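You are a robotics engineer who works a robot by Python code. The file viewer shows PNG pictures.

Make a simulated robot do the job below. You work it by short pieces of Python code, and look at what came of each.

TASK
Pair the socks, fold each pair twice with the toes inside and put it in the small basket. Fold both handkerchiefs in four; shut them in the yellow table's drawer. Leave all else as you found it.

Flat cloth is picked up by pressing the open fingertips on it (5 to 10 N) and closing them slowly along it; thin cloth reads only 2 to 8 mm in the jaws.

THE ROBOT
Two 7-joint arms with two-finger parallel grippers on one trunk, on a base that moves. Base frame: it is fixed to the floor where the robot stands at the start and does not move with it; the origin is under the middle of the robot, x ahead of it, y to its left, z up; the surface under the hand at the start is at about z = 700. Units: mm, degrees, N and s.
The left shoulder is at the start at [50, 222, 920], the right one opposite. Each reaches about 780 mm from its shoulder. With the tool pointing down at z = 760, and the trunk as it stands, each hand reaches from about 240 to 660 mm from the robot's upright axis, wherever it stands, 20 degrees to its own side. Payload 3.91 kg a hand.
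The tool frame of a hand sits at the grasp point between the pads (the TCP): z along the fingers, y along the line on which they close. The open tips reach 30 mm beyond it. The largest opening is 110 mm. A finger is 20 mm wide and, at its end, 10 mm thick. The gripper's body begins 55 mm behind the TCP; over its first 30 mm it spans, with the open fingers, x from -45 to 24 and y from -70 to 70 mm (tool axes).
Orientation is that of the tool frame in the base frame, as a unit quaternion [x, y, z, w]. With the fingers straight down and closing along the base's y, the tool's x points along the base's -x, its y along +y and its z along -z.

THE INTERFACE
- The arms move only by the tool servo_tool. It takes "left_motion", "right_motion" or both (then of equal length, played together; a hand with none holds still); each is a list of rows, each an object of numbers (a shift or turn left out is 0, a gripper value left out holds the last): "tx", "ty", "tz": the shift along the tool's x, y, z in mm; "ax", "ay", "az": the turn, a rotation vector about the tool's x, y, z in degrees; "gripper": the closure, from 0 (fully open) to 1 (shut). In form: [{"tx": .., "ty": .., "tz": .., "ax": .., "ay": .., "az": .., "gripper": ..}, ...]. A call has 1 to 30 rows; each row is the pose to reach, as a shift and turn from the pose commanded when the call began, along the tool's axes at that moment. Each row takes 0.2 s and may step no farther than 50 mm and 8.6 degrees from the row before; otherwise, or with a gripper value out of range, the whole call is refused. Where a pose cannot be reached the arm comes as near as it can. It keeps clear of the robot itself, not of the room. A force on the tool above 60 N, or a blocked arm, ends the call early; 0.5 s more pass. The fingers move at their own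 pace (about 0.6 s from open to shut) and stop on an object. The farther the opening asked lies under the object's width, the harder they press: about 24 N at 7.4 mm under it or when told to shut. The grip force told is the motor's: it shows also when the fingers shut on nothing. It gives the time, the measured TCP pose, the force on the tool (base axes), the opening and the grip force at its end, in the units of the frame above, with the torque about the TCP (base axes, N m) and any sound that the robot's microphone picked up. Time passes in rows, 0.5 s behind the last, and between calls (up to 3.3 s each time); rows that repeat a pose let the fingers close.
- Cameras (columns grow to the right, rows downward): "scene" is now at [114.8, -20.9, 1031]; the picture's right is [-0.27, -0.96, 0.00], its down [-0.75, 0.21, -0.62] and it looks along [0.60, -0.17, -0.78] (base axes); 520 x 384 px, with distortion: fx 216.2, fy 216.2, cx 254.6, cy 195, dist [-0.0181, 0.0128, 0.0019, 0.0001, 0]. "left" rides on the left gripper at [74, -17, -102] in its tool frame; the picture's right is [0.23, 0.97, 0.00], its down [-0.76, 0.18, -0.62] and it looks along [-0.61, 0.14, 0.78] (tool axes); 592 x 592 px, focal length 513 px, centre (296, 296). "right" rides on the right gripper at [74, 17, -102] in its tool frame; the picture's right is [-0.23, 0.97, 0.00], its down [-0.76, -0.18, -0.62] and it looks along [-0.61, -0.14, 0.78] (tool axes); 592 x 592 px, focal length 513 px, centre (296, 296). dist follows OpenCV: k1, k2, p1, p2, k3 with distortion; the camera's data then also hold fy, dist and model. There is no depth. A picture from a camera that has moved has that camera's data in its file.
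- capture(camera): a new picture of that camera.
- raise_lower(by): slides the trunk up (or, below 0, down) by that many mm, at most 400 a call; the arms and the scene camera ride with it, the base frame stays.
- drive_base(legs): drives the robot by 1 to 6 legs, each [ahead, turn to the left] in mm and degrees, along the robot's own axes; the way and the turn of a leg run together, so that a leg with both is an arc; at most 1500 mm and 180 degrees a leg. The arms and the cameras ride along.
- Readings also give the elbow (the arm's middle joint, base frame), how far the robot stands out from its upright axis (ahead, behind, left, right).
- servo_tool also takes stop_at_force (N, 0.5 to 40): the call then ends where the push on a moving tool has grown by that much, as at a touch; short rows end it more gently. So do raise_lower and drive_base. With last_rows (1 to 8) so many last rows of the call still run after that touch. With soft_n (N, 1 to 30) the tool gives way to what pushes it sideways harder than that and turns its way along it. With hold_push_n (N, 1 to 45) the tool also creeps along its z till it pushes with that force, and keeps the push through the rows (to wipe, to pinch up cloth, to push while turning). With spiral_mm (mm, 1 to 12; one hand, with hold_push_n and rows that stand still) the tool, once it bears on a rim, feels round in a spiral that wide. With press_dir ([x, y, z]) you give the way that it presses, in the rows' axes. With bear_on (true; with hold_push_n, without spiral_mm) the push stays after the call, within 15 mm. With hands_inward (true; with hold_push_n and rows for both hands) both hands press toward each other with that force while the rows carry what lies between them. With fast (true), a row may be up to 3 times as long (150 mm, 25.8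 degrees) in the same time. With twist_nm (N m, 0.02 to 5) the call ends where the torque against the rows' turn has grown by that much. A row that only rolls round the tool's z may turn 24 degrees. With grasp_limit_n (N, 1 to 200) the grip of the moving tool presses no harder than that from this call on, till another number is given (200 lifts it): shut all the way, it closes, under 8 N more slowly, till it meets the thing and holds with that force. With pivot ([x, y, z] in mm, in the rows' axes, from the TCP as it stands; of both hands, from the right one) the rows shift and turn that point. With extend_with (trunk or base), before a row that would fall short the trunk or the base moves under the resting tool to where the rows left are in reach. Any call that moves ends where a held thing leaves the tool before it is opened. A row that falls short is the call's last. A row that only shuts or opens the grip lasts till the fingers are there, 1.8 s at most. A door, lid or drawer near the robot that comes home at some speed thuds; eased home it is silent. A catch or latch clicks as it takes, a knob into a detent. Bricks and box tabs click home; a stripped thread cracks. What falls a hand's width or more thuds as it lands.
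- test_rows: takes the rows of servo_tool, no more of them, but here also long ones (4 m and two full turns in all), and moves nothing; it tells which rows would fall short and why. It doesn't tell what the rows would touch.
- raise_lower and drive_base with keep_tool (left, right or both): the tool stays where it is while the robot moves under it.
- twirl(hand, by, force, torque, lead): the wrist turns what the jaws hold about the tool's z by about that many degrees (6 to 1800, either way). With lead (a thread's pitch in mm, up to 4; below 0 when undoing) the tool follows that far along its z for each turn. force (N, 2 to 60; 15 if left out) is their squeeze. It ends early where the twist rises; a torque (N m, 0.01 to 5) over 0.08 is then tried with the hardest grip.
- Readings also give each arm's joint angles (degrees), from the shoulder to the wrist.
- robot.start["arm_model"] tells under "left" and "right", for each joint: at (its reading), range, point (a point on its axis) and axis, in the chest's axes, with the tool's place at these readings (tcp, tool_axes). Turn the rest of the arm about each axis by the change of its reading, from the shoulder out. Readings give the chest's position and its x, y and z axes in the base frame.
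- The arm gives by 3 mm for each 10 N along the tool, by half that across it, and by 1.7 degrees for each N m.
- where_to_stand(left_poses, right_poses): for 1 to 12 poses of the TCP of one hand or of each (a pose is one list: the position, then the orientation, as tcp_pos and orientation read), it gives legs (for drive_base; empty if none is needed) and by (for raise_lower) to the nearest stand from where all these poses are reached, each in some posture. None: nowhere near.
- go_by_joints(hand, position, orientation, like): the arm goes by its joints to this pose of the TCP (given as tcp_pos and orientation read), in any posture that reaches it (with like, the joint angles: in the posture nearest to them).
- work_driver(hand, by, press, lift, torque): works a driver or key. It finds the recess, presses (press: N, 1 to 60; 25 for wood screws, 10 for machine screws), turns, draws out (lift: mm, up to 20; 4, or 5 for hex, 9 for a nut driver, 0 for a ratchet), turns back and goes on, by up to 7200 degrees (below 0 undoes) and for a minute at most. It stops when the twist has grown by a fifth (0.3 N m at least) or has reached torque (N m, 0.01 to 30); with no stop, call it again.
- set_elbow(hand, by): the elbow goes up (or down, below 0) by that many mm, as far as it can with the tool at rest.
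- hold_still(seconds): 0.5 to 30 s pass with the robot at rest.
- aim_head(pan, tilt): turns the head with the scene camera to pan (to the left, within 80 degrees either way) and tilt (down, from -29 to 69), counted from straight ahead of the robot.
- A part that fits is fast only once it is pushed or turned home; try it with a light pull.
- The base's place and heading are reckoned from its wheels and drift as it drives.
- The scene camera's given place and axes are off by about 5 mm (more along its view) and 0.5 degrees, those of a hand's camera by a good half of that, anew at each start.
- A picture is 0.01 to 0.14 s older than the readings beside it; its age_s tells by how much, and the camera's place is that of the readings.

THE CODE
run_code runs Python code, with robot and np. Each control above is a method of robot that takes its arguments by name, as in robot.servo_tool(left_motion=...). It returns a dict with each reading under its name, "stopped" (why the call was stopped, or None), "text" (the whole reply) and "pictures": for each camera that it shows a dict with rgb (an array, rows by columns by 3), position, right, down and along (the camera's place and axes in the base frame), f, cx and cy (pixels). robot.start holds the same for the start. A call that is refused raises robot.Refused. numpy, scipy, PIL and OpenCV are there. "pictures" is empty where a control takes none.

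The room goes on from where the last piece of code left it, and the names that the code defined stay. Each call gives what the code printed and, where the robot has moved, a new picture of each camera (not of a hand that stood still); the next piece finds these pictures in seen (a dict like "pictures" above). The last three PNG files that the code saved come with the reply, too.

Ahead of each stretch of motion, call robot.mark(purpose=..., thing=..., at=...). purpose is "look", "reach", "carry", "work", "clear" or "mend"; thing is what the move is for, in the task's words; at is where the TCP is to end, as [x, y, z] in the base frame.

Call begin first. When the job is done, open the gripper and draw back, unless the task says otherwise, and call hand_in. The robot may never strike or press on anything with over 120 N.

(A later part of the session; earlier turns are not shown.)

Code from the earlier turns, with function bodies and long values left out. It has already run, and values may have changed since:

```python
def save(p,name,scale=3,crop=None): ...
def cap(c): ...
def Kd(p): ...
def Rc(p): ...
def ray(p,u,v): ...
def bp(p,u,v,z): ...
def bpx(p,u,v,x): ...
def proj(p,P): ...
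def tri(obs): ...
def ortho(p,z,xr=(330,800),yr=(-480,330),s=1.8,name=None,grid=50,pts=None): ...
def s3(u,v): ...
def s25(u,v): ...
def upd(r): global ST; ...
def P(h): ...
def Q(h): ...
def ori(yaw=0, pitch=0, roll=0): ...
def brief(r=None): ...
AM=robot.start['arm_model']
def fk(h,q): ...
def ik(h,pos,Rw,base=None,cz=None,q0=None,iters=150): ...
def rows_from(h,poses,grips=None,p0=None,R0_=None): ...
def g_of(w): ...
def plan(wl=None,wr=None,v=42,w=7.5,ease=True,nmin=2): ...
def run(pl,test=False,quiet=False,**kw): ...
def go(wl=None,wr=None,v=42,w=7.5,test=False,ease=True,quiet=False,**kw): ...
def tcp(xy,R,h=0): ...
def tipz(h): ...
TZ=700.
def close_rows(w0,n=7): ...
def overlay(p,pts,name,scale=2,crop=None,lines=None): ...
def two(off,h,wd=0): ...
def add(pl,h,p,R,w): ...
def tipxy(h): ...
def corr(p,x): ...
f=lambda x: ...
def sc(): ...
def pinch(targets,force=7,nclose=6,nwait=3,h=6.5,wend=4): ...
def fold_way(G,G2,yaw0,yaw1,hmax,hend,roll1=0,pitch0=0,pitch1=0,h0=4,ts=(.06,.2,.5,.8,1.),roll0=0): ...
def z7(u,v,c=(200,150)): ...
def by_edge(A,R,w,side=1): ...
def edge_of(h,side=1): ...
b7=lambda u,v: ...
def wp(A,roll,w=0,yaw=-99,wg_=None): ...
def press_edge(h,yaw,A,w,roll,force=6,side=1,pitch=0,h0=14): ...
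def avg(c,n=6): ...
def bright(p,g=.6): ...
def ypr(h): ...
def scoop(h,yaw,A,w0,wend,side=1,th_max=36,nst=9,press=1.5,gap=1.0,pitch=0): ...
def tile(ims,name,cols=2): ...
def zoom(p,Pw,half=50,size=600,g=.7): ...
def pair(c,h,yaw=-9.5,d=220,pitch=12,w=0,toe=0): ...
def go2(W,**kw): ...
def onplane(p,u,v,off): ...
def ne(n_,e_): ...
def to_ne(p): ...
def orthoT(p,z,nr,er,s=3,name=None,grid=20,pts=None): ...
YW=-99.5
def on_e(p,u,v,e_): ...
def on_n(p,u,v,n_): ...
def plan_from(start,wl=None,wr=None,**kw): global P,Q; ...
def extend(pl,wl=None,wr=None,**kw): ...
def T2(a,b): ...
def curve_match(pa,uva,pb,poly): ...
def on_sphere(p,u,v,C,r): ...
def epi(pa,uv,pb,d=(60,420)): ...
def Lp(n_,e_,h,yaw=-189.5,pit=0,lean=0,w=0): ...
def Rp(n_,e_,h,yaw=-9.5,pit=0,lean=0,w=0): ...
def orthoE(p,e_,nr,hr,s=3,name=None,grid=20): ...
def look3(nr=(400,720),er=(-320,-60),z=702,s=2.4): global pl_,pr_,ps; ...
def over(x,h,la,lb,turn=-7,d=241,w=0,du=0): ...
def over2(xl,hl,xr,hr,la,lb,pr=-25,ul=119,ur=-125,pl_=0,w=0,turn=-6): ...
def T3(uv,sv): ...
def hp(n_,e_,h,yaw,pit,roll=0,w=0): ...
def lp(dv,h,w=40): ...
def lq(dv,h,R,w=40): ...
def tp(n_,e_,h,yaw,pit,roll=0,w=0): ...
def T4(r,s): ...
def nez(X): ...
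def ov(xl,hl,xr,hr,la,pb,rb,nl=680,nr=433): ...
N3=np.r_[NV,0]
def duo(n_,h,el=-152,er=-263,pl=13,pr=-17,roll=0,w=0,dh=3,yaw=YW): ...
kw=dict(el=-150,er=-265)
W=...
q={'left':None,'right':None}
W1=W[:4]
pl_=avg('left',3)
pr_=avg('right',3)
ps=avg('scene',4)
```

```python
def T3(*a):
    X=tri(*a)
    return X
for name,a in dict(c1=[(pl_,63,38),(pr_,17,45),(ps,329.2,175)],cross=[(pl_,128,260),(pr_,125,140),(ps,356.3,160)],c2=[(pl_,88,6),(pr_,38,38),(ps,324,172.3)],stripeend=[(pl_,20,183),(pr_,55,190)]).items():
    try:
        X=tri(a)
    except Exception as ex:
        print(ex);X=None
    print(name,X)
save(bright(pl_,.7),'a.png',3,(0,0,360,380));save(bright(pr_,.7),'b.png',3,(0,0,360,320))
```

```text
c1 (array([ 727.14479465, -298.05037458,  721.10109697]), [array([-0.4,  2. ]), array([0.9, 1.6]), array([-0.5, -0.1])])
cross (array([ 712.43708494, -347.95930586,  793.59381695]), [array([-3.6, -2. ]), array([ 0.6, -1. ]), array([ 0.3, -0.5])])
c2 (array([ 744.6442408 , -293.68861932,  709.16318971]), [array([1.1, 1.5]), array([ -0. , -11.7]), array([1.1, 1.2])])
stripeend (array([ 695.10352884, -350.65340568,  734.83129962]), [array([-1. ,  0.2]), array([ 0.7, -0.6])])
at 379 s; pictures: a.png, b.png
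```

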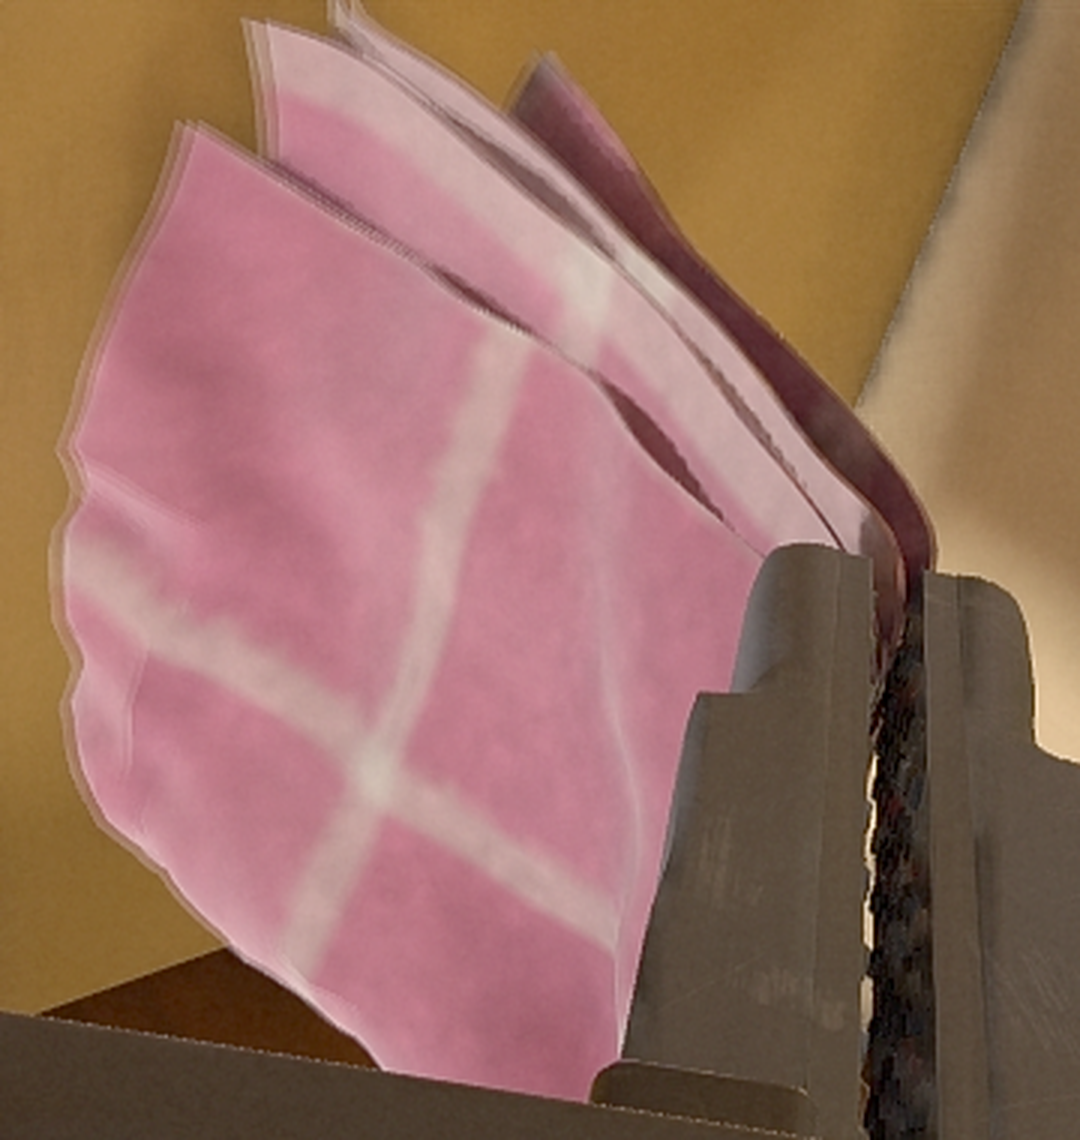

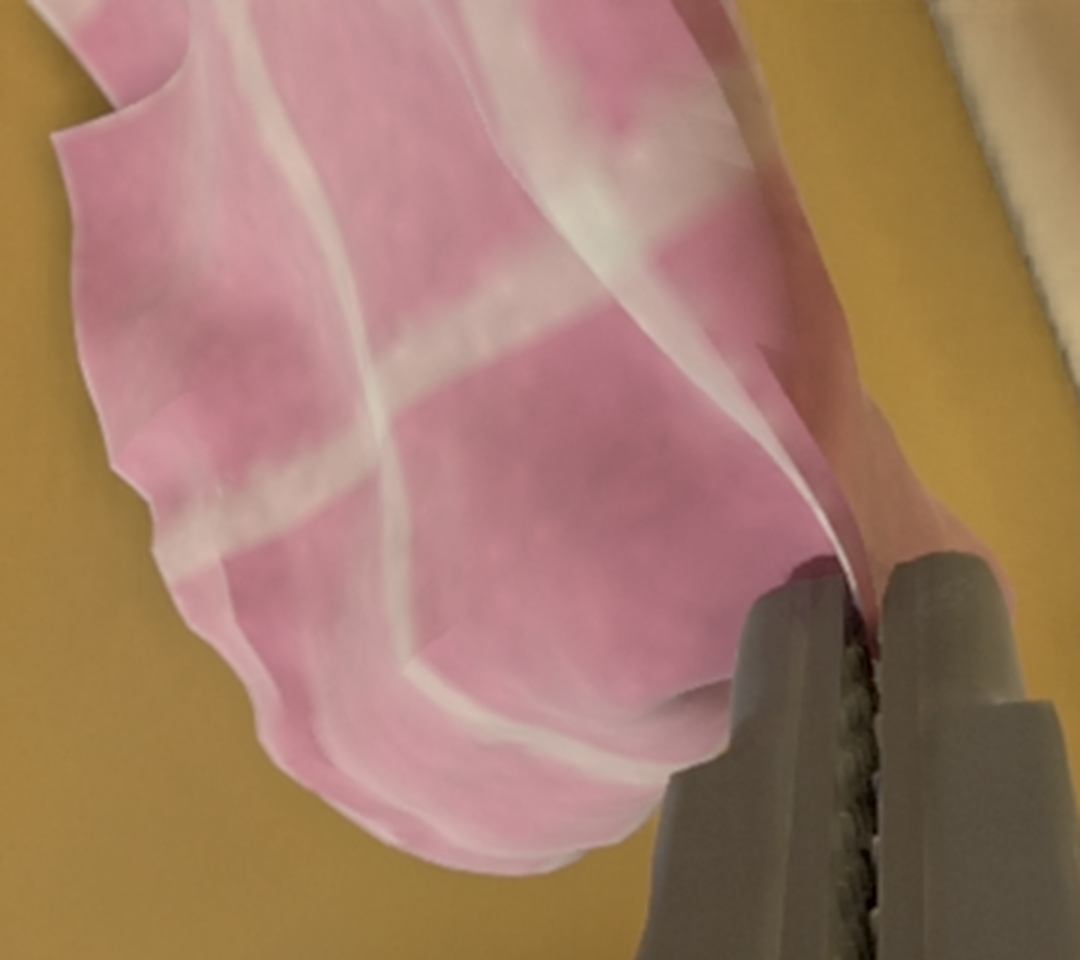

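```python
W2=[duo(764,128,roll=46,**kw),duo(740,114,roll=46,**kw),duo(700,107,roll=45,**kw),duo(655,97,roll=43,**kw)]
r=go2(W2,v=18,test=True)
if 'every row is in reach' in r['text']:
    robot.mark(purpose='work',thing='pink handkerchief',at=[float(x) for x in W2[-1][1][0]])
    go2(W2,v=18)
    pl_=avg('left',2);pr_=avg('right',2);ps=avg('scene',4)
    save(bright(ps,.8),'s.png',6,(260,130,460,270))
```

```text
9 rows: every row is in reach
t=380.8 stopped=None base=[158.6, -85.0, -12.1] chestz=1051
 left pos=[601.5, -248.7, 820.2] ypr=(-99,13,43) F=[-1.4, -2.1, -1.6] w=3.2 gf=16.4 q=[77.3, 8.6, -95.9, 102.1, 31.1, -82.4, 17.7] el=[542.0, 83.0, 984.0]
 right pos=[581.6, -372.3, 823.8] ypr=(-100,-17,43) F=[1.3, 3.7, 0.5] w=1.9 gf=13.7 q=[90.3, 61.3, -110.8, 124.1, -146.1, 46.7, 2.8] el=[264.0, -595.0, 1045.0] ["left joints allow a turn about the tool's z of: [220.0, -200.0]", "right joints allow a turn about the tool's z of: [250.0, -200.0]"]
at 381 s; pictures: scene, right, left, s.png
```

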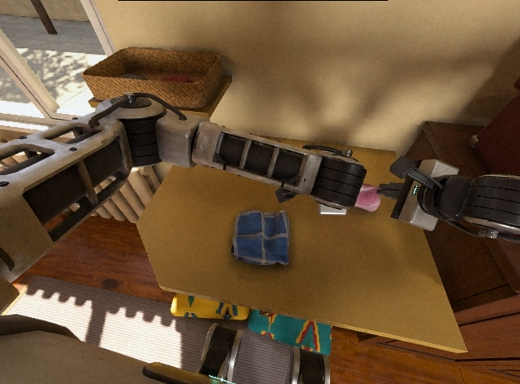

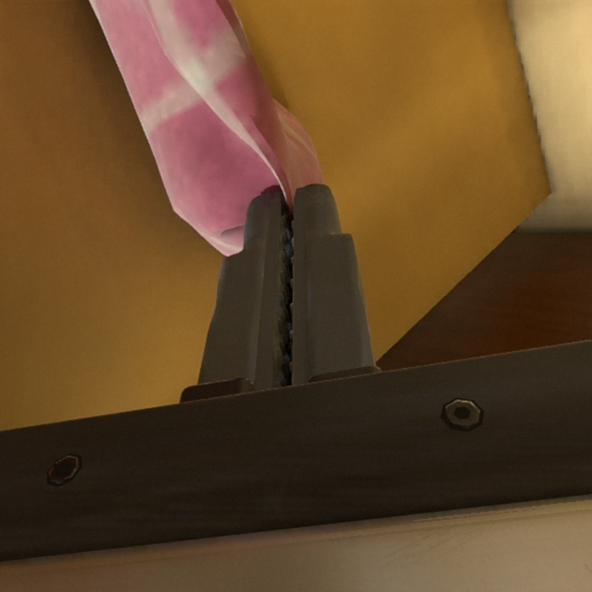

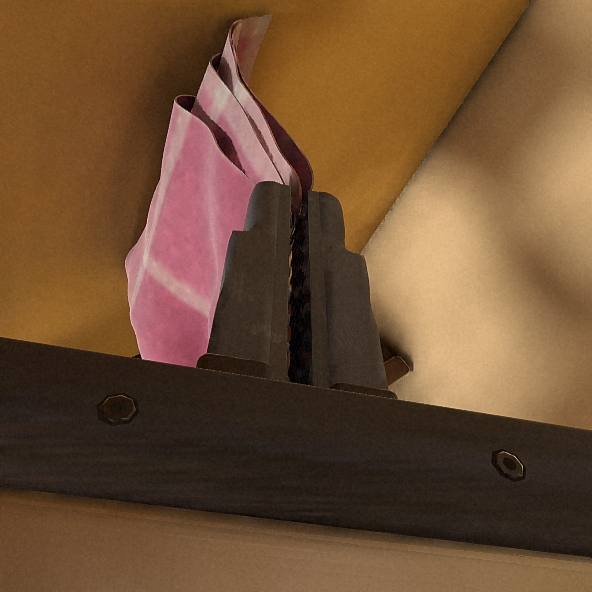

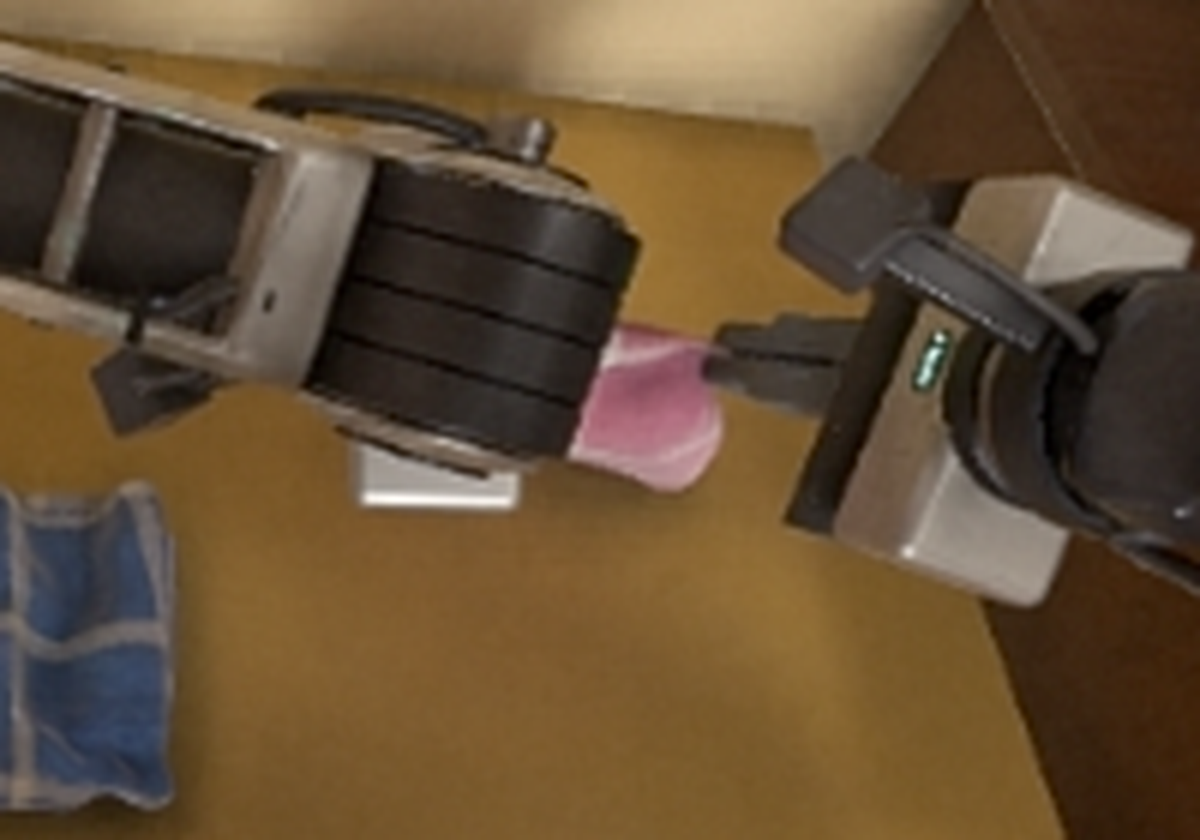

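```python
for u,v in[(371.7,211.7),(366,207),(380,200)]:
    print([nez(bp(ps,u,v,z)).round(0) for z in(700,720,740)])
X,res=tri([(pr_,173,210),(pl_,127,262)]);print(nez(X),res,proj(ps,X))
X,res=tri([(pr_,145,122),(pl_,147,258)]);print(nez(X),res,proj(ps,X))
pl_=avg('left',4);pr_=avg('right',4)
save(bright(pl_,.7),'a.png',3,(60,0,360,380));save(bright(pr_,.7),'b.png',4,(80,0,360,280))
```

```text
[array([ 672., -288.,    0.]), array([ 655., -277.,   20.]), array([ 639., -267.,   40.])]
[array([ 685., -275.,    0.]), array([ 668., -265.,   20.]), array([ 651., -255.,   40.])]
[array([ 717., -316.,    0.]), array([ 699., -304.,   20.]), array([ 680., -293.,   40.])]
[ 657. -258.   21.] [array([ 4.7, -4.7]), array([-5.9,  1.2])] [[363.69038191 209.63025236]]
[ 651. -224.   47.] [array([-1.6,  1.6]), array([ 1.9, -0.3])] [[353.6875784  203.00636208]]
at 381 s; pictures: a.png, b.png
```

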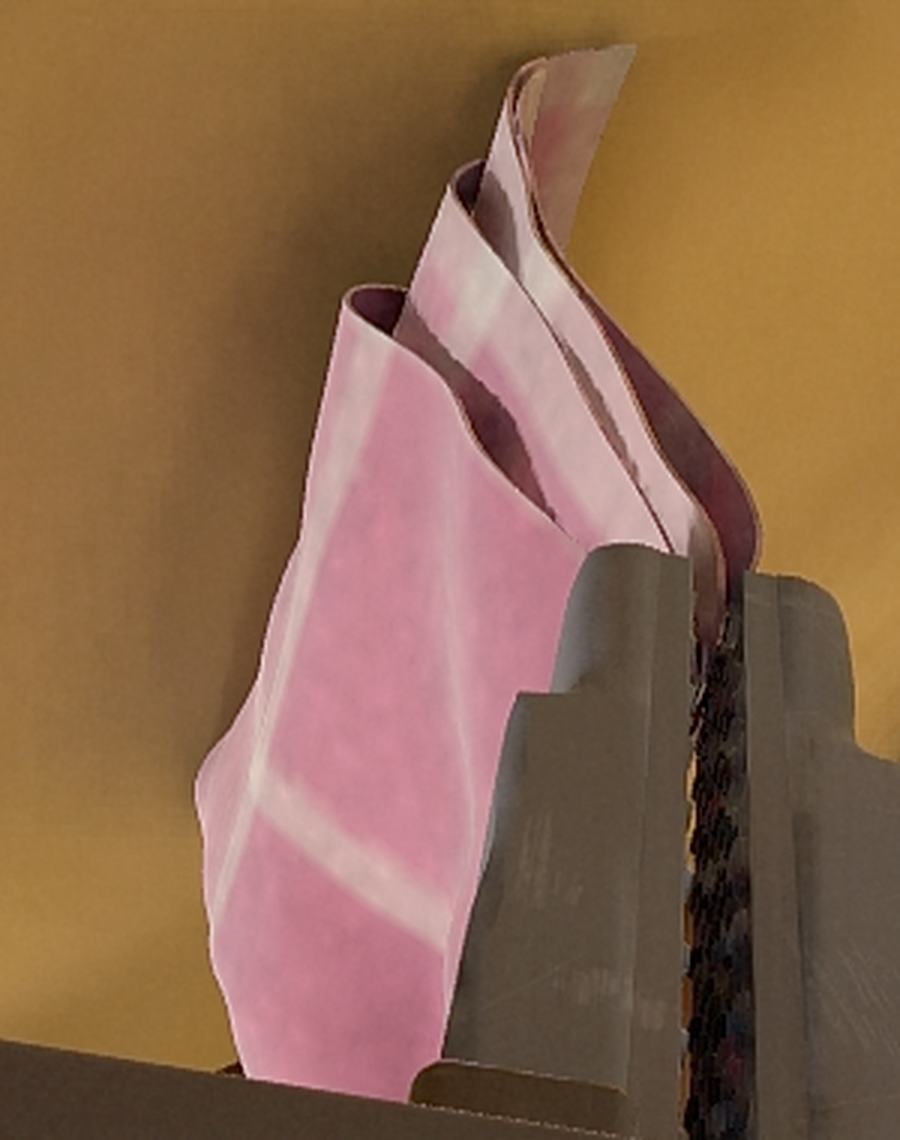

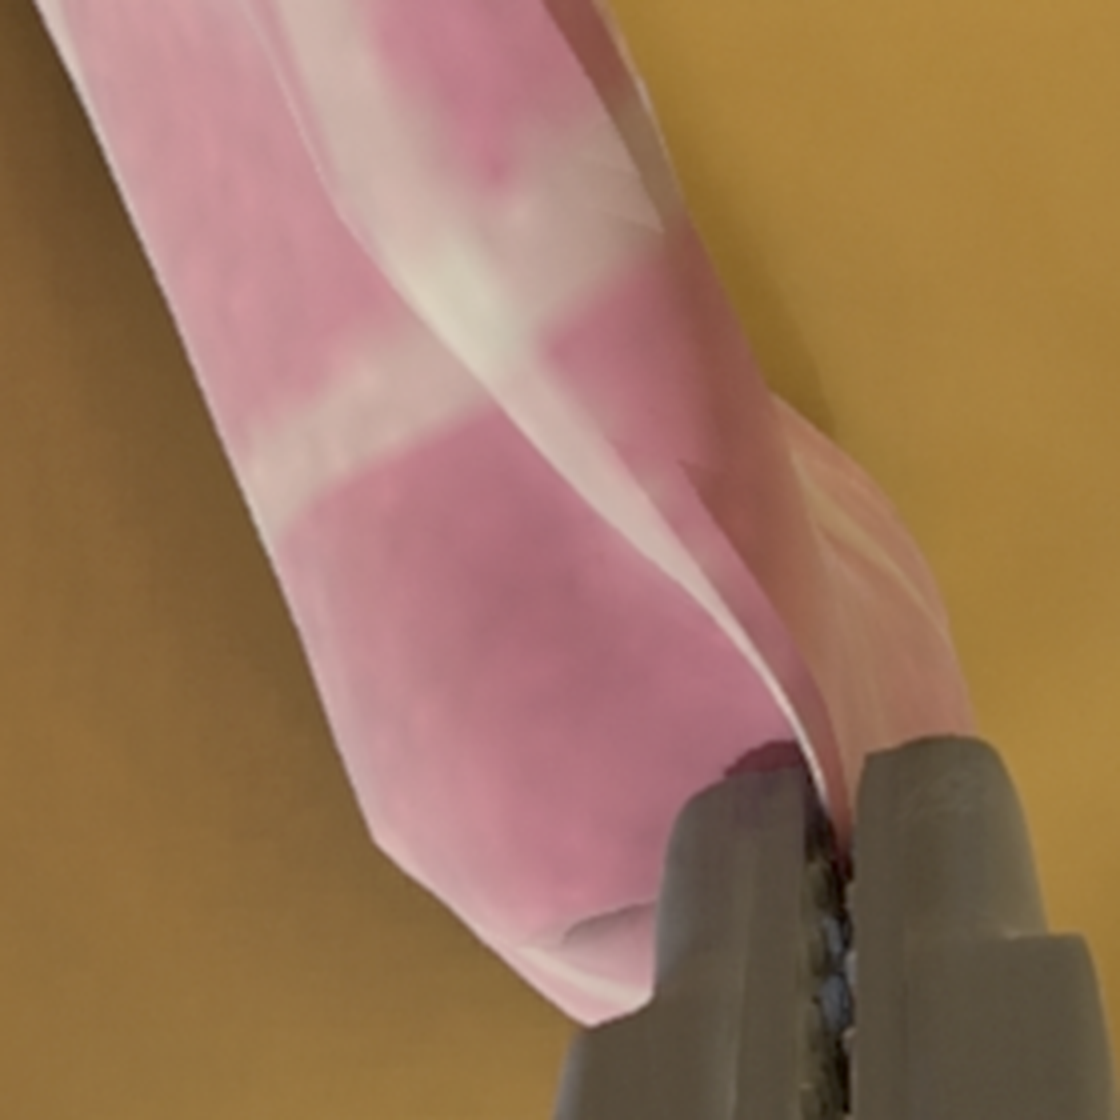

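```python
W3=[duo(610,86,roll=37,**kw),duo(565,66,roll=29,**kw),duo(528,42,roll=22,**kw),duo(500,20,roll=18,**kw),duo(486,9,roll=16,**kw)]
r=go2(W3,v=20,test=True)
if 'every row is in reach' in r['text']:
    robot.mark(purpose='work',thing='pink handkerchief',at=[float(x) for x in W3[-1][1][0]])
    go2(W3,v=20)
    look3((440,700),(-330,-60))
```

```text
11 rows: every row is in reach
t=383.5 stopped=None base=[158.6, -85.0, -12.1] chestz=1053
 left pos=[447.8, -220.3, 739.6] ypr=(-99,13,16) F=[0.7, -3.6, 0.6] w=3.0 gf=17.3 q=[64.8, 9.4, -96.9, 114.0, 43.2, -83.5, 21.6] el=[522.0, 92.0, 924.0]
 right pos=[425.9, -347.5, 743.8] ypr=(-99,-17,16) F=[1.5, 4.7, 1.5] w=1.9 gf=13.2 q=[87.2, 70.8, -121.7, 136.0, -128.6, 46.5, -12.9] el=[215.0, -608.0, 1036.0] ["left joints allow a turn about the tool's z of: [240.0, -190.0]", "right joints allow a turn about the tool's z of: [190.0, -170.0]"]
at 384 s; pictures: scene, right, left, o.png
```

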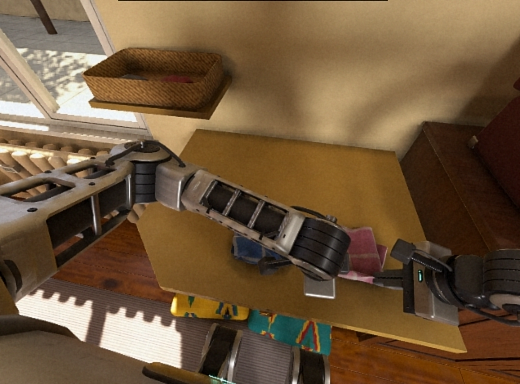

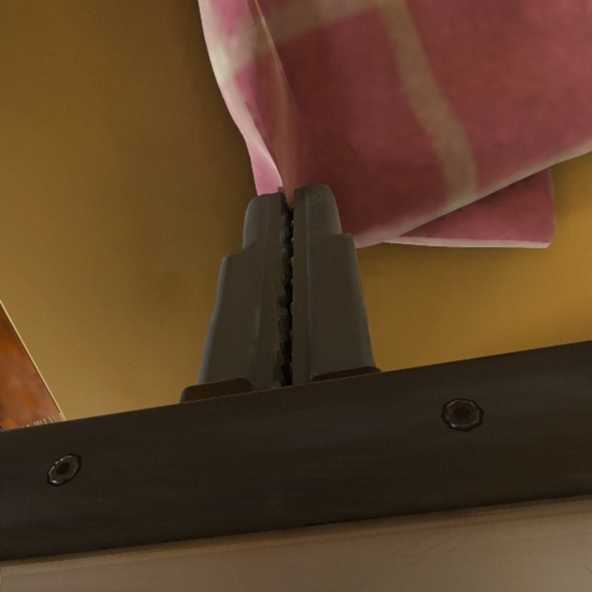

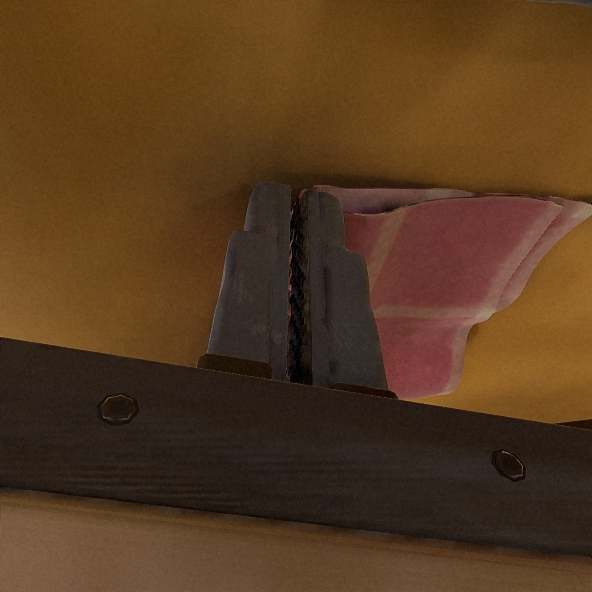

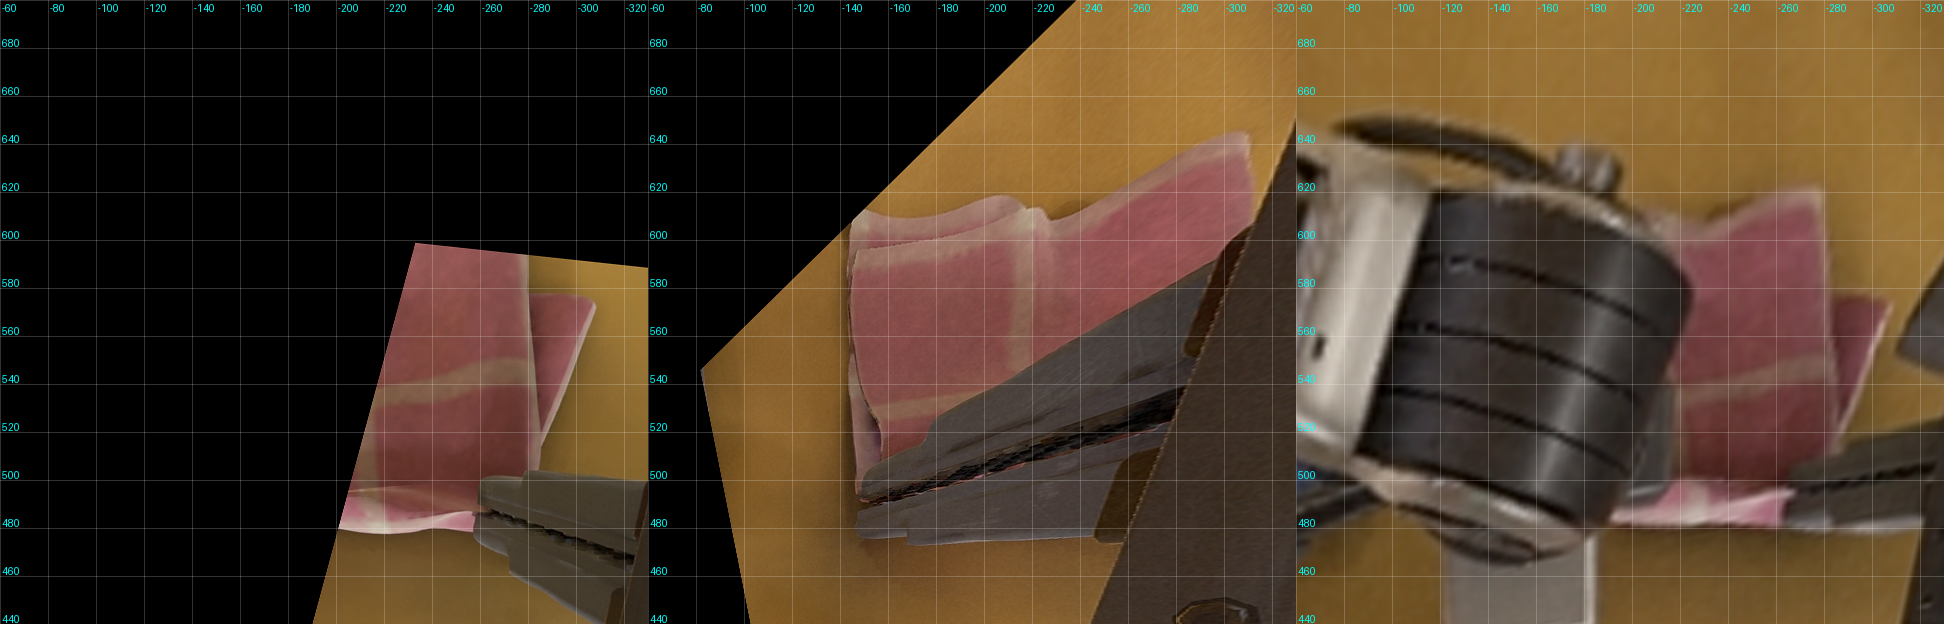

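```python
from scipy.spatial import cKDTree
def boxpts(x,y,z,s=6):
    g=[np.linspace(a,b,max(2,int((b-a)/s)+1)) for a,b in(x,y,z)]
    G=np.array(np.meshgrid(*g)).reshape(3,-1).T
    m=(G[:,0]==x[0])|(G[:,0]==x[1])|(G[:,1]==y[0])|(G[:,1]==y[1])|(G[:,2]==z[0])|(G[:,2]==z[1])
    return G[m]
def gpts(h,w=3):
    cy=-17 if h=='left' else 17
    return np.vstack([boxpts((-10,10),(-w/2-10,w/2+10),(10,30)),boxpts((-13,13),(-w/2-20,w/2+20),(-55,10)),boxpts((-45,24),(-70,70),(-115,-55)),boxpts((-45,45),(-45,45),(-235,-115)),boxpts((55,95),(cy-22,cy+22),(-130,-92))])
def world(h,p,R,w=3): return R.apply(gpts(h,w))+p
def clear(pl,Rl,pr,Rr,wl=3,wr=3): return cKDTree(world('left',pl,Rl,wl)).query(world('right',pr,Rr,wr))[0].min()
print('now',clear(P('left'),Q('left'),P('right'),Q('right')))
def low_corner(R,w=0):
    c=np.array([[sx*8,sy*(w/2+8),30] for sx in(-1,1) for sy in(-1,1)]);v=R.apply(c);return v[np.argmin(v[:,2]+1e-3*np.arange(4))]
A=np.r_[ne(566,-295),TZ+1]
for yaw,pit,roll in[(-99.5,25,-20),(-99.5,30,-25),(-99.5,25,-28),(-120,25,-15),(-140,30,0),(-60,10,-35),(-80,20,-30)]:
    R=ori(yaw,pit,roll);p=A-low_corner(R)
    print(yaw,pit,roll,'z',nez(R.apply([0,0,1])+[0,0,TZ]).round(2),'clear',round(clear(p,R,P('right'),Q('right'))),ik('left',p,R))
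X,res=tri([(pl_,452,394),(ps,371.5,227.5)]);print(nez(X),res)
print(AM['left']['range'],AM['right']['range'])
```

```text
now 43.734916548905375
-99.5 25 -20 z [-0. -0. -1.] clear 1 (array([ 67., -20., -85.,  33.,  98., -72., -43.]), 26.4, 2.4, array([476., -49., 950.]))
-99.5 30 -25 z [-0. -0. -1.] clear 3 (array([ 67., -20., -84.,  25., 107., -74., -54.]), 42.6, 3.9, array([475., -49., 948.]))
-99.5 25 -28 z [-0. -0. -1.] clear 8 (array([ 68., -20., -81.,  11., 103., -81., -57.]), 124.6, 11.6, array([478., -49., 955.]))
-120 25 -15 z [-0. -0. -1.] clear 1 (array([ 69., -20., -86.,  21., 100., -79., -65.]), 99.4, 9.2, array([479., -50., 958.]))
-140 30 0 z [-0. -0. -1.] clear 11 (array([ 69., -20., -87.,  27., 101., -72., -82.]), 62.7, 5.7, array([478., -50., 955.]))
-60 10 -35 z [-0. -0. -1.] clear 5 (array([ 65., -20., -78.,  32.,  95., -71.,  -7.]), 15.6, 1.4, array([472., -48., 939.]))
-80 20 -30 z [-0. -0. -1.] clear 6 (array([ 67., -20., -83.,  30., 101., -72., -29.]), 28.8, 2.6, array([475., -49., 946.]))
[ 611. -270.   20.] [array([-4.6,  0. ]), array([-0.5, -0.9])]
[[-66.0, 170.0], [-23.0, 147.0], [-147.0, 147.0], [2.0, 144.0], [-164.0, 164.0], [-115.0, 115.0], [-172.0, 172.0]] [[-66.0, 170.0], [-23.0, 147.0], [-147.0, 147.0], [2.0, 144.0], [-164.0, 164.0], [-115.0, 115.0], [-172.0, 172.0]]
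at 384 s; pictures: none, as the robot has not moved
```

```python
for e_,pit,roll in[(-224,38,12),(-224,34,12),(-220,32,12),(-228,40,10),(-215,30,12)]:
    p,R,_=hp(488,e_,8,YW,pit,roll)
    G=world('left',p,R,24)
    print(e_,pit,roll,'clear',round(clear(p,R,P('right'),Q('right'),24)),ik('left',p,R),'cam low',round(R.apply(boxpts((55,95),(-39,5),(-130,-92)))[:,2].min()+p[2]-TZ))
pL,RL,_=hp(488,-224,8,YW,36,12)
for pit,roll in[(-25,0),(-30,0),(-30,10),(-35,0),(-25,-10)]:
  for n_,e_ in[(565,-295),(603,-277)]:
    R=ori(YW,pit,roll);p=np.r_[ne(n_,e_),TZ+1]-low_corner(R)
    G=world('right',p,R);Gn=np.array([nez(g) for g in G[::7]])
    m=(Gn[:,2]<130)
    print(pit,roll,n_,'clear',round(clear(pL,RL,p,R)),ik('right',p,R),'min e below cabinet top',Gn[m,1].min().round(),'min e',Gn[:,1].min().round())
X,res=tri([(pr_,272,35),(ps,351,272)]);print(nez(X),res)
save(bright(ps,.8),'s.png',10,(320,215,410,295))
```

```text
-224 38 12 clear 20 (array([ 56.,  12., -93., 109.,  34., -58.,  21.]), 0.0, 0.0, array([503., 114., 888.])) cam low 43
-224 34 12 clear 19 (array([ 58.,  10., -93., 108.,  37., -62.,  20.]), 0.0, 0.0, array([506., 100., 894.])) cam low 53
-220 32 12 clear 20 (array([ 59.,   9., -93., 108.,  38., -64.,  20.]), 0.2, 0.0, array([508.,  97., 897.])) cam low 57
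-228 40 10 clear 16 (array([ 56.,  13., -92., 108.,  36., -54.,  18.]), 0.0, 0.0, array([502., 118., 886.])) cam low 40
-215 30 12 clear 20 (array([ 59.,   9., -94., 108.,  39., -66.,  19.]), 0.0, 0.0, array([509.,  95., 901.])) cam low 62
-25 0 565 clear 68 (array([  91.,   58., -120.,  101.,  -70.,   47.,  -64.]), 0.0, 0.0, array([ 279., -586., 1045.])) min e below cabinet top -395.0 min e -430.0
-25 0 603 clear 83 (array([  88.,   51., -117.,   92.,  -67.,   49.,  -65.]), 0.1, 0.0, array([ 312., -569., 1038.])) min e below cabinet top -377.0 min e -412.0
-30 0 565 clear 77 (array([  89.,   59., -120.,   99.,  -62.,   46.,  -72.]), 0.0, 0.0, array([ 272., -589., 1041.])) min e below cabinet top -406.0 min e -448.0
-30 0 603 clear 90 (array([  87.,   52., -116.,   90.,  -60.,   48.,  -73.]), 0.2, 0.0, array([ 305., -573., 1032.])) min e below cabinet top -388.0 min e -430.0
-30 10 565 clear 74 (array([  90.,   65., -122.,  107.,  -75.,   34.,  -63.]), 0.1, 0.0, array([ 245., -599., 1043.])) min e below cabinet top -409.0 min e -450.0
-30 10 603 clear 75 (array([  88.,   58., -118.,  100.,  -71.,   35.,  -63.]), 0.0, 0.0, array([ 280., -586., 1037.])) min e below cabinet top -391.0 min e -432.0
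-35 0 565 clear 79 (array([  87.,   61., -119.,   96.,  -54.,   45.,  -81.]), 0.0, 0.0, array([ 266., -591., 1035.])) min e below cabinet top -415.0 min e -464.0
-35 0 603 clear 99 (array([  84.,   53., -114.,   88.,  -52.,   48.,  -81.]), 0.0, 0.0, array([ 299., -576., 1026.])) min e below cabinet top -397.0 min e -446.0
-25 -10 565 clear 69 (array([  90.,   54., -119.,   95.,  -62.,   57.,  -70.]), 0.0, 0.0, array([ 296., -579., 1043.])) min e below cabinet top -396.0 min e -433.0
-25 -10 603 clear 87 (array([  88.,   47., -116.,   86.,  -59.,   59.,  -71.]), 0.0, 0.0, array([ 328., -559., 1036.])) min e below cabinet top -378.0 min e -415.0
[ 494. -216.   11.] [array([-3.9,  4.3]), array([-0.3, -0.7])]
at 384 s; pictures: s.png
```

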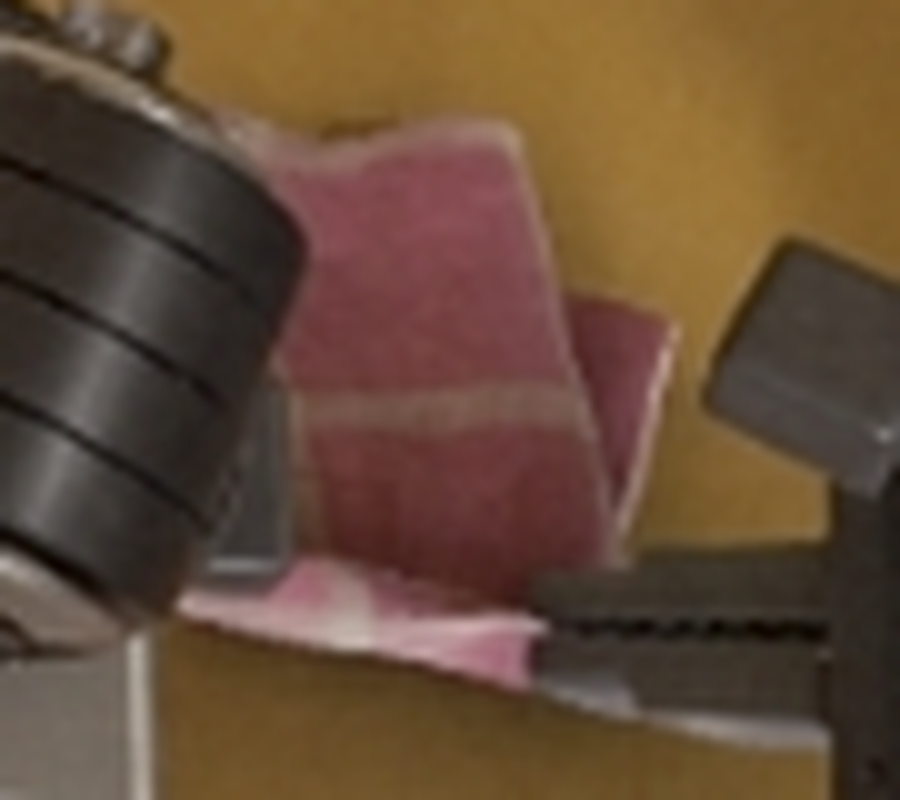

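```python
def release_pl(hands,ws=(12,22,24),ups=(1.5,4,12),k=.85):
    pl={h:([],[]) for h in hands}
    for h in hands:
        p=P(h);R=Q(h);y=R.apply([0,1,0])
        s=np.sign(y@N3)
        for w,u in zip(ws,ups): add(pl,h,p-s*y*(w-2)/2*k+[0,0,u],R,w)
    return pl
pl=release_pl(['left'])
extend(pl,wl=[hp(479,-158,40,YW,17,15,26),hp(484,-195,42,YW,28,13,28),hp(487,-221,32,YW,34,12,28)],v=24)
print([round(clear(p,R,P('right'),Q('right'),26)) for p,R in pl['left'][0]])
r=run(pl,test=True)
if 'every row is in reach' in r['text']:
    robot.mark(purpose='mend',thing='pink handkerchief',at=[float(x) for x in pl['left'][0][-1][0]])
    run(pl)
    look3((440,660),(-330,-110),s=2.8)
```

```text
[43, 43, 41, 39, 32, 18, 11, 10]
8 rows: every row is in reach
t=385.5 stopped=None base=[158.6, -85.0, -12.1] chestz=1053
 left pos=[441.4, -280.1, 761.3] ypr=(-99,34,12) F=[-0.4, 0.9, -0.2] w=29.1 gf=0.1 q=[59.8, 11.0, -91.2, 111.7, 39.3, -64.7, 20.0] el=[512.0, 102.0, 904.0]
 right pos=[425.9, -348.5, 743.9] ypr=(-99,-17,16) F=[0.6, 0.3, 1.8] w=1.9 gf=13.7 q=[87.2, 70.8, -121.8, 135.9, -128.7, 46.7, -12.9] el=[214.0, -608.0, 1037.0] ["left joints allow a turn about the tool's z of: [230.0, -150.0]"]
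at 386 s; pictures: scene, left, o.png
```

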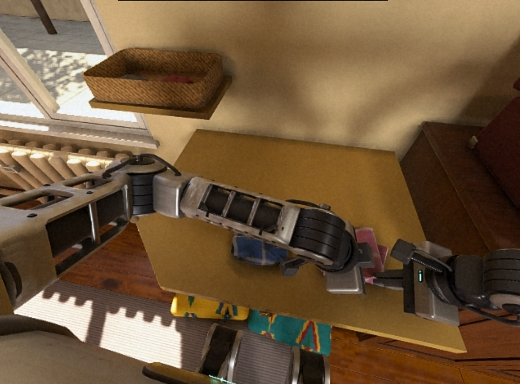

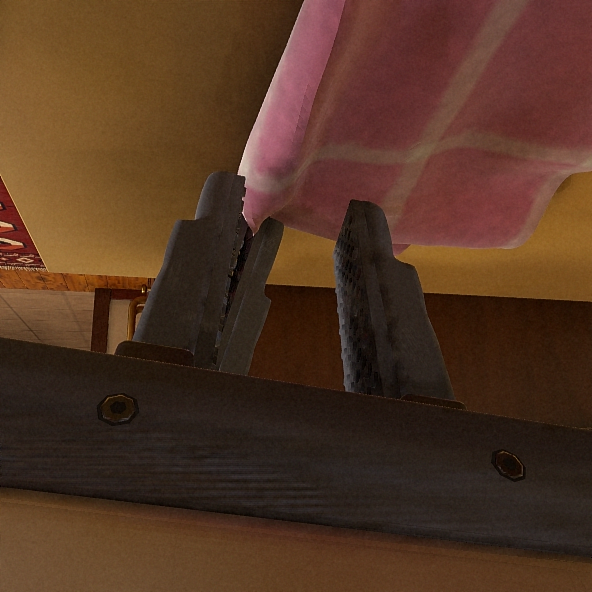

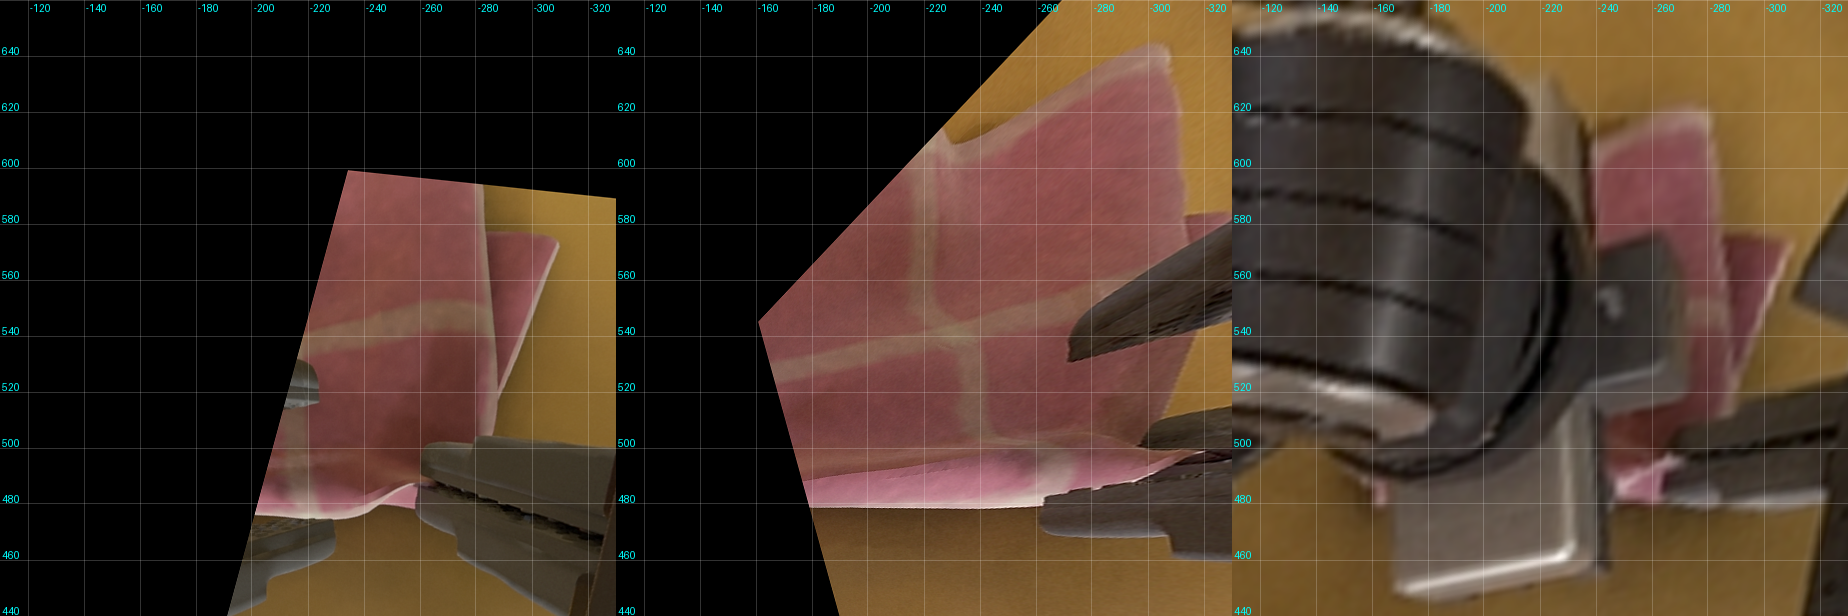

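```python
X,res=tri([(pl_,262,186),(pr_,228,78)]);print('ridge',nez(X),res)
X2,res=tri([(pl_,307,165),(pr_,290,35)]);print('foot',nez(X2),res)
pl=plan(wl=[hp(484,-224,12,YW,35,12,28)],v=14)
p,R=pl['left'][0][-1]
for w in(18,10,0,0): add(pl,'left',p,R,w)
print([round(clear(p,R,P('right'),Q('right'),26)) for p,R in pl['left'][0]])
save(pr_,'b.png',3,(150,0,450,260))
```

```text
ridge [ 480. -225.   26.] [array([-0.5, -0. ]), array([ 0.5, -0.3])]
foot [ 496. -220.   20.] [array([9.4, 2.1]), array([-10. ,   6.3])]
[14, 19, 21, 21, 21, 21, 21]
at 386 s; pictures: b.png
```

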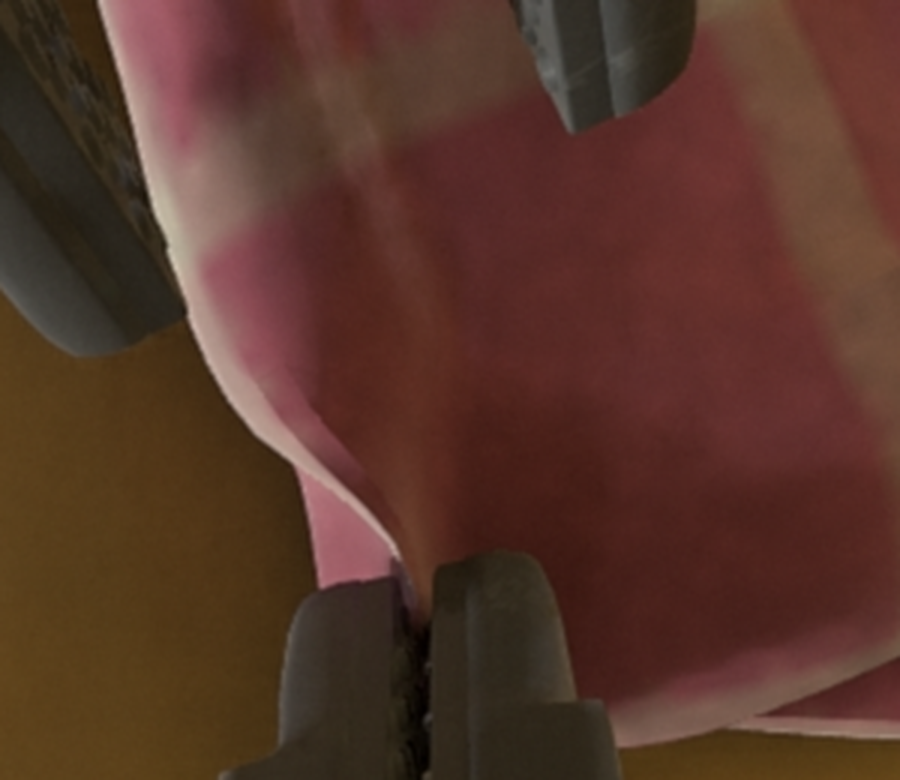

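```python
pl=plan(wl=[hp(481,-223,26,YW,35,12,30),hp(482,-224,12,YW,35,12,30)],v=14)
p,R=pl['left'][0][-1]
for w in(20,11,0,0): add(pl,'left',p,R,w)
r=run(pl,test=True)
if 'every row is in reach' in r['text']:
    robot.mark(purpose='mend',thing='pink handkerchief',at=[float(x) for x in p])
    run(pl)
    look3((440,660),(-330,-110),s=2.8)
```

```text
7 rows: every row is in reach
t=387.5 stopped=None base=[158.6, -85.0, -12.1] chestz=1053
 left pos=[435.0, -283.0, 742.3] ypr=(-99,35,12) F=[0.3, -1.6, 0.3] w=2.7 gf=10.8 q=[57.1, 10.7, -92.9, 110.2, 35.4, -62.3, 20.5] el=[504.0, 103.0, 891.0]
 right pos=[425.8, -348.4, 744.0] ypr=(-99,-17,16) F=[0.0, 1.0, 2.2] w=1.9 gf=13.6 q=[87.2, 70.8, -121.8, 136.0, -128.7, 46.6, -12.9] el=[214.0, -608.0, 1037.0] ["left joints allow a turn about the tool's z of: [210.0, -140.0]"]
at 388 s; pictures: scene, left, o.png
```

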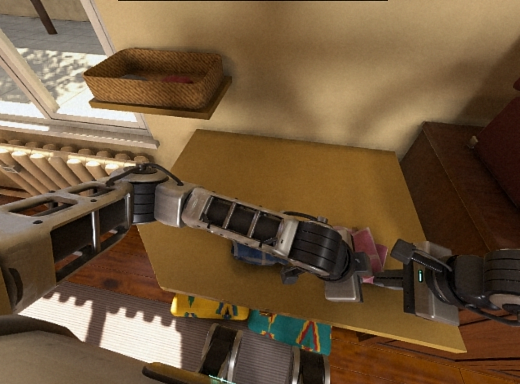

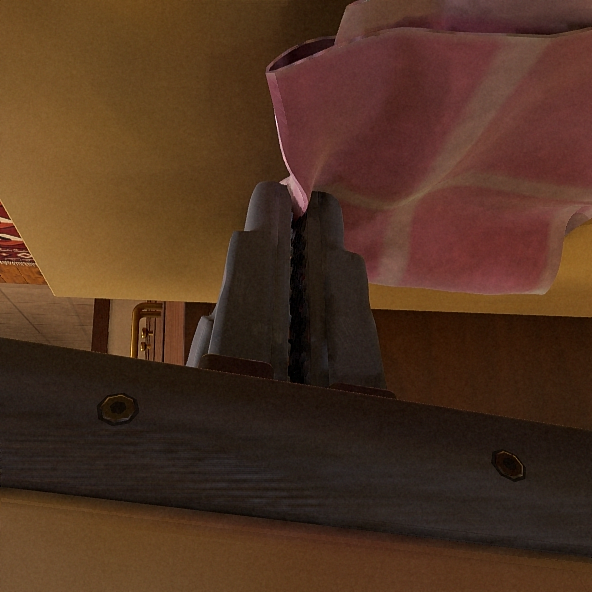

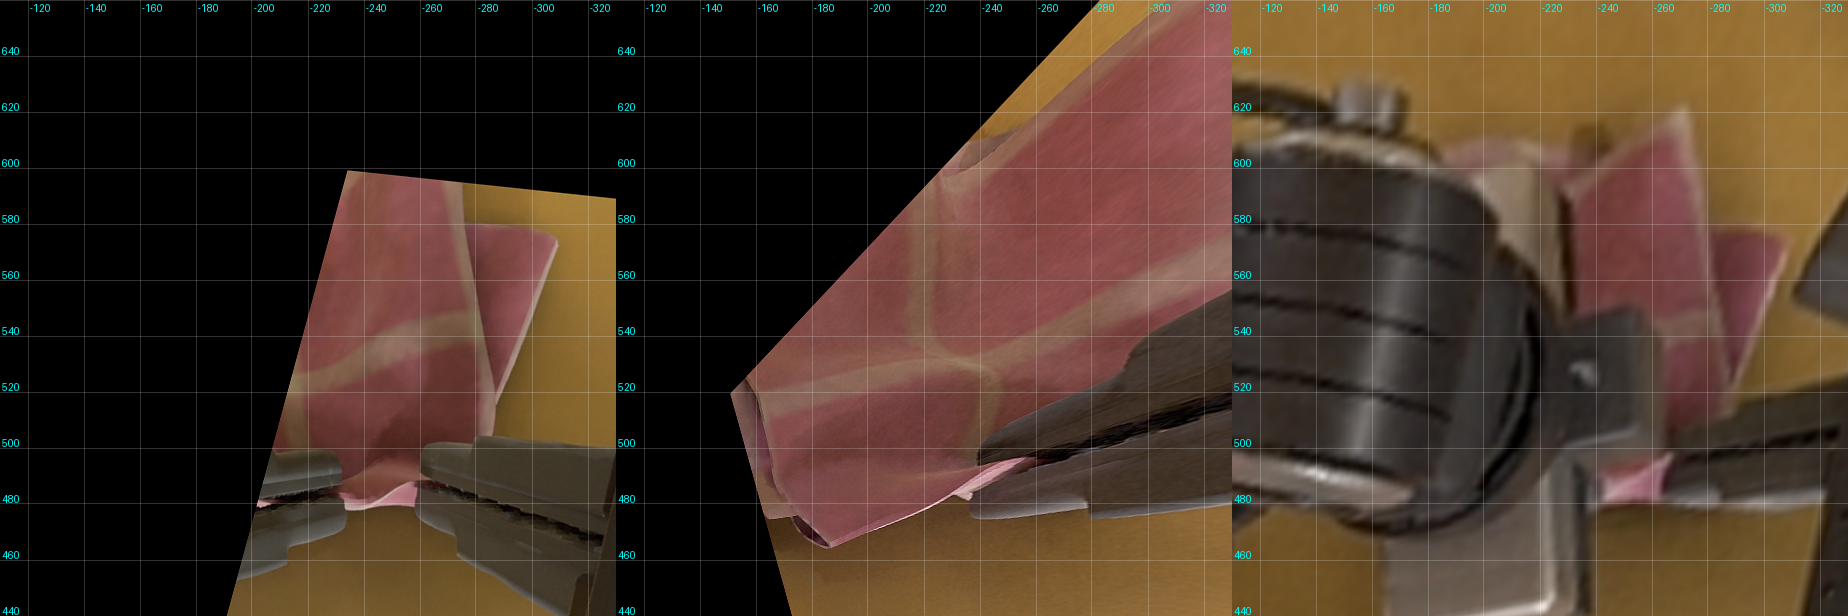

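```python
pl=release_pl(['right'],ws=(10,18),ups=(2,8),k=.5)
Rr=ori(YW,-25,0)
def rc(n_,e_,h,R=Rr): 
    v=R.apply([-9,0,30]); return np.r_[ne(n_,e_),TZ+h]-v
print(nez(Rr.apply([-9,0,30])+[0,0,TZ]),nez(Rr.apply([9,0,30])+[0,0,TZ]))
extend(pl,wr=[hp(486,-280,44,YW,-21,13,18),(rc(525,-304,44),ori(YW,-24,5),8),(rc(560,-299,26),Rr,0),(rc(562,-297,12),Rr,0)],v=26)
print([round(clear(P('left'),Q('left'),p,R,3,18)) for p,R in pl['right'][0]])
r=run(pl,test=True)
if 'every row is in reach' in r['text']:
    robot.mark(purpose='mend',thing='pink handkerchief',at=[float(x) for x in pl['right'][0][-1][0]])
    run(pl)
    look3((440,660),(-330,-110),s=2.8)
```

```text
[  0.   5. -31.] [  0.  21. -23.]
[21, 20, 28, 47, 57, 63, 67, 70, 69]
9 rows: every row is in reach
t=389.9 stopped=None base=[158.6, -85.0, -12.1] chestz=1053
 left pos=[434.8, -282.8, 742.3] ypr=(-99,35,12) F=[0.3, -0.8, 0.7] w=2.7 gf=11.5 q=[57.1, 10.8, -92.9, 110.3, 35.4, -62.4, 20.5] el=[504.0, 103.0, 891.0]
 right pos=[504.3, -390.9, 742.6] ypr=(-100,-25,-0) F=[1.2, 0.7, 0.9] w=0.0 gf=18.9 q=[88.4, 61.5, -115.0, 104.6, -73.7, 49.6, -60.7] el=[263.0, -595.0, 1040.0] ["right joints allow a turn about the tool's z of: [240.0, -110.0]"]
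at 390 s; pictures: scene, right, o.png
```

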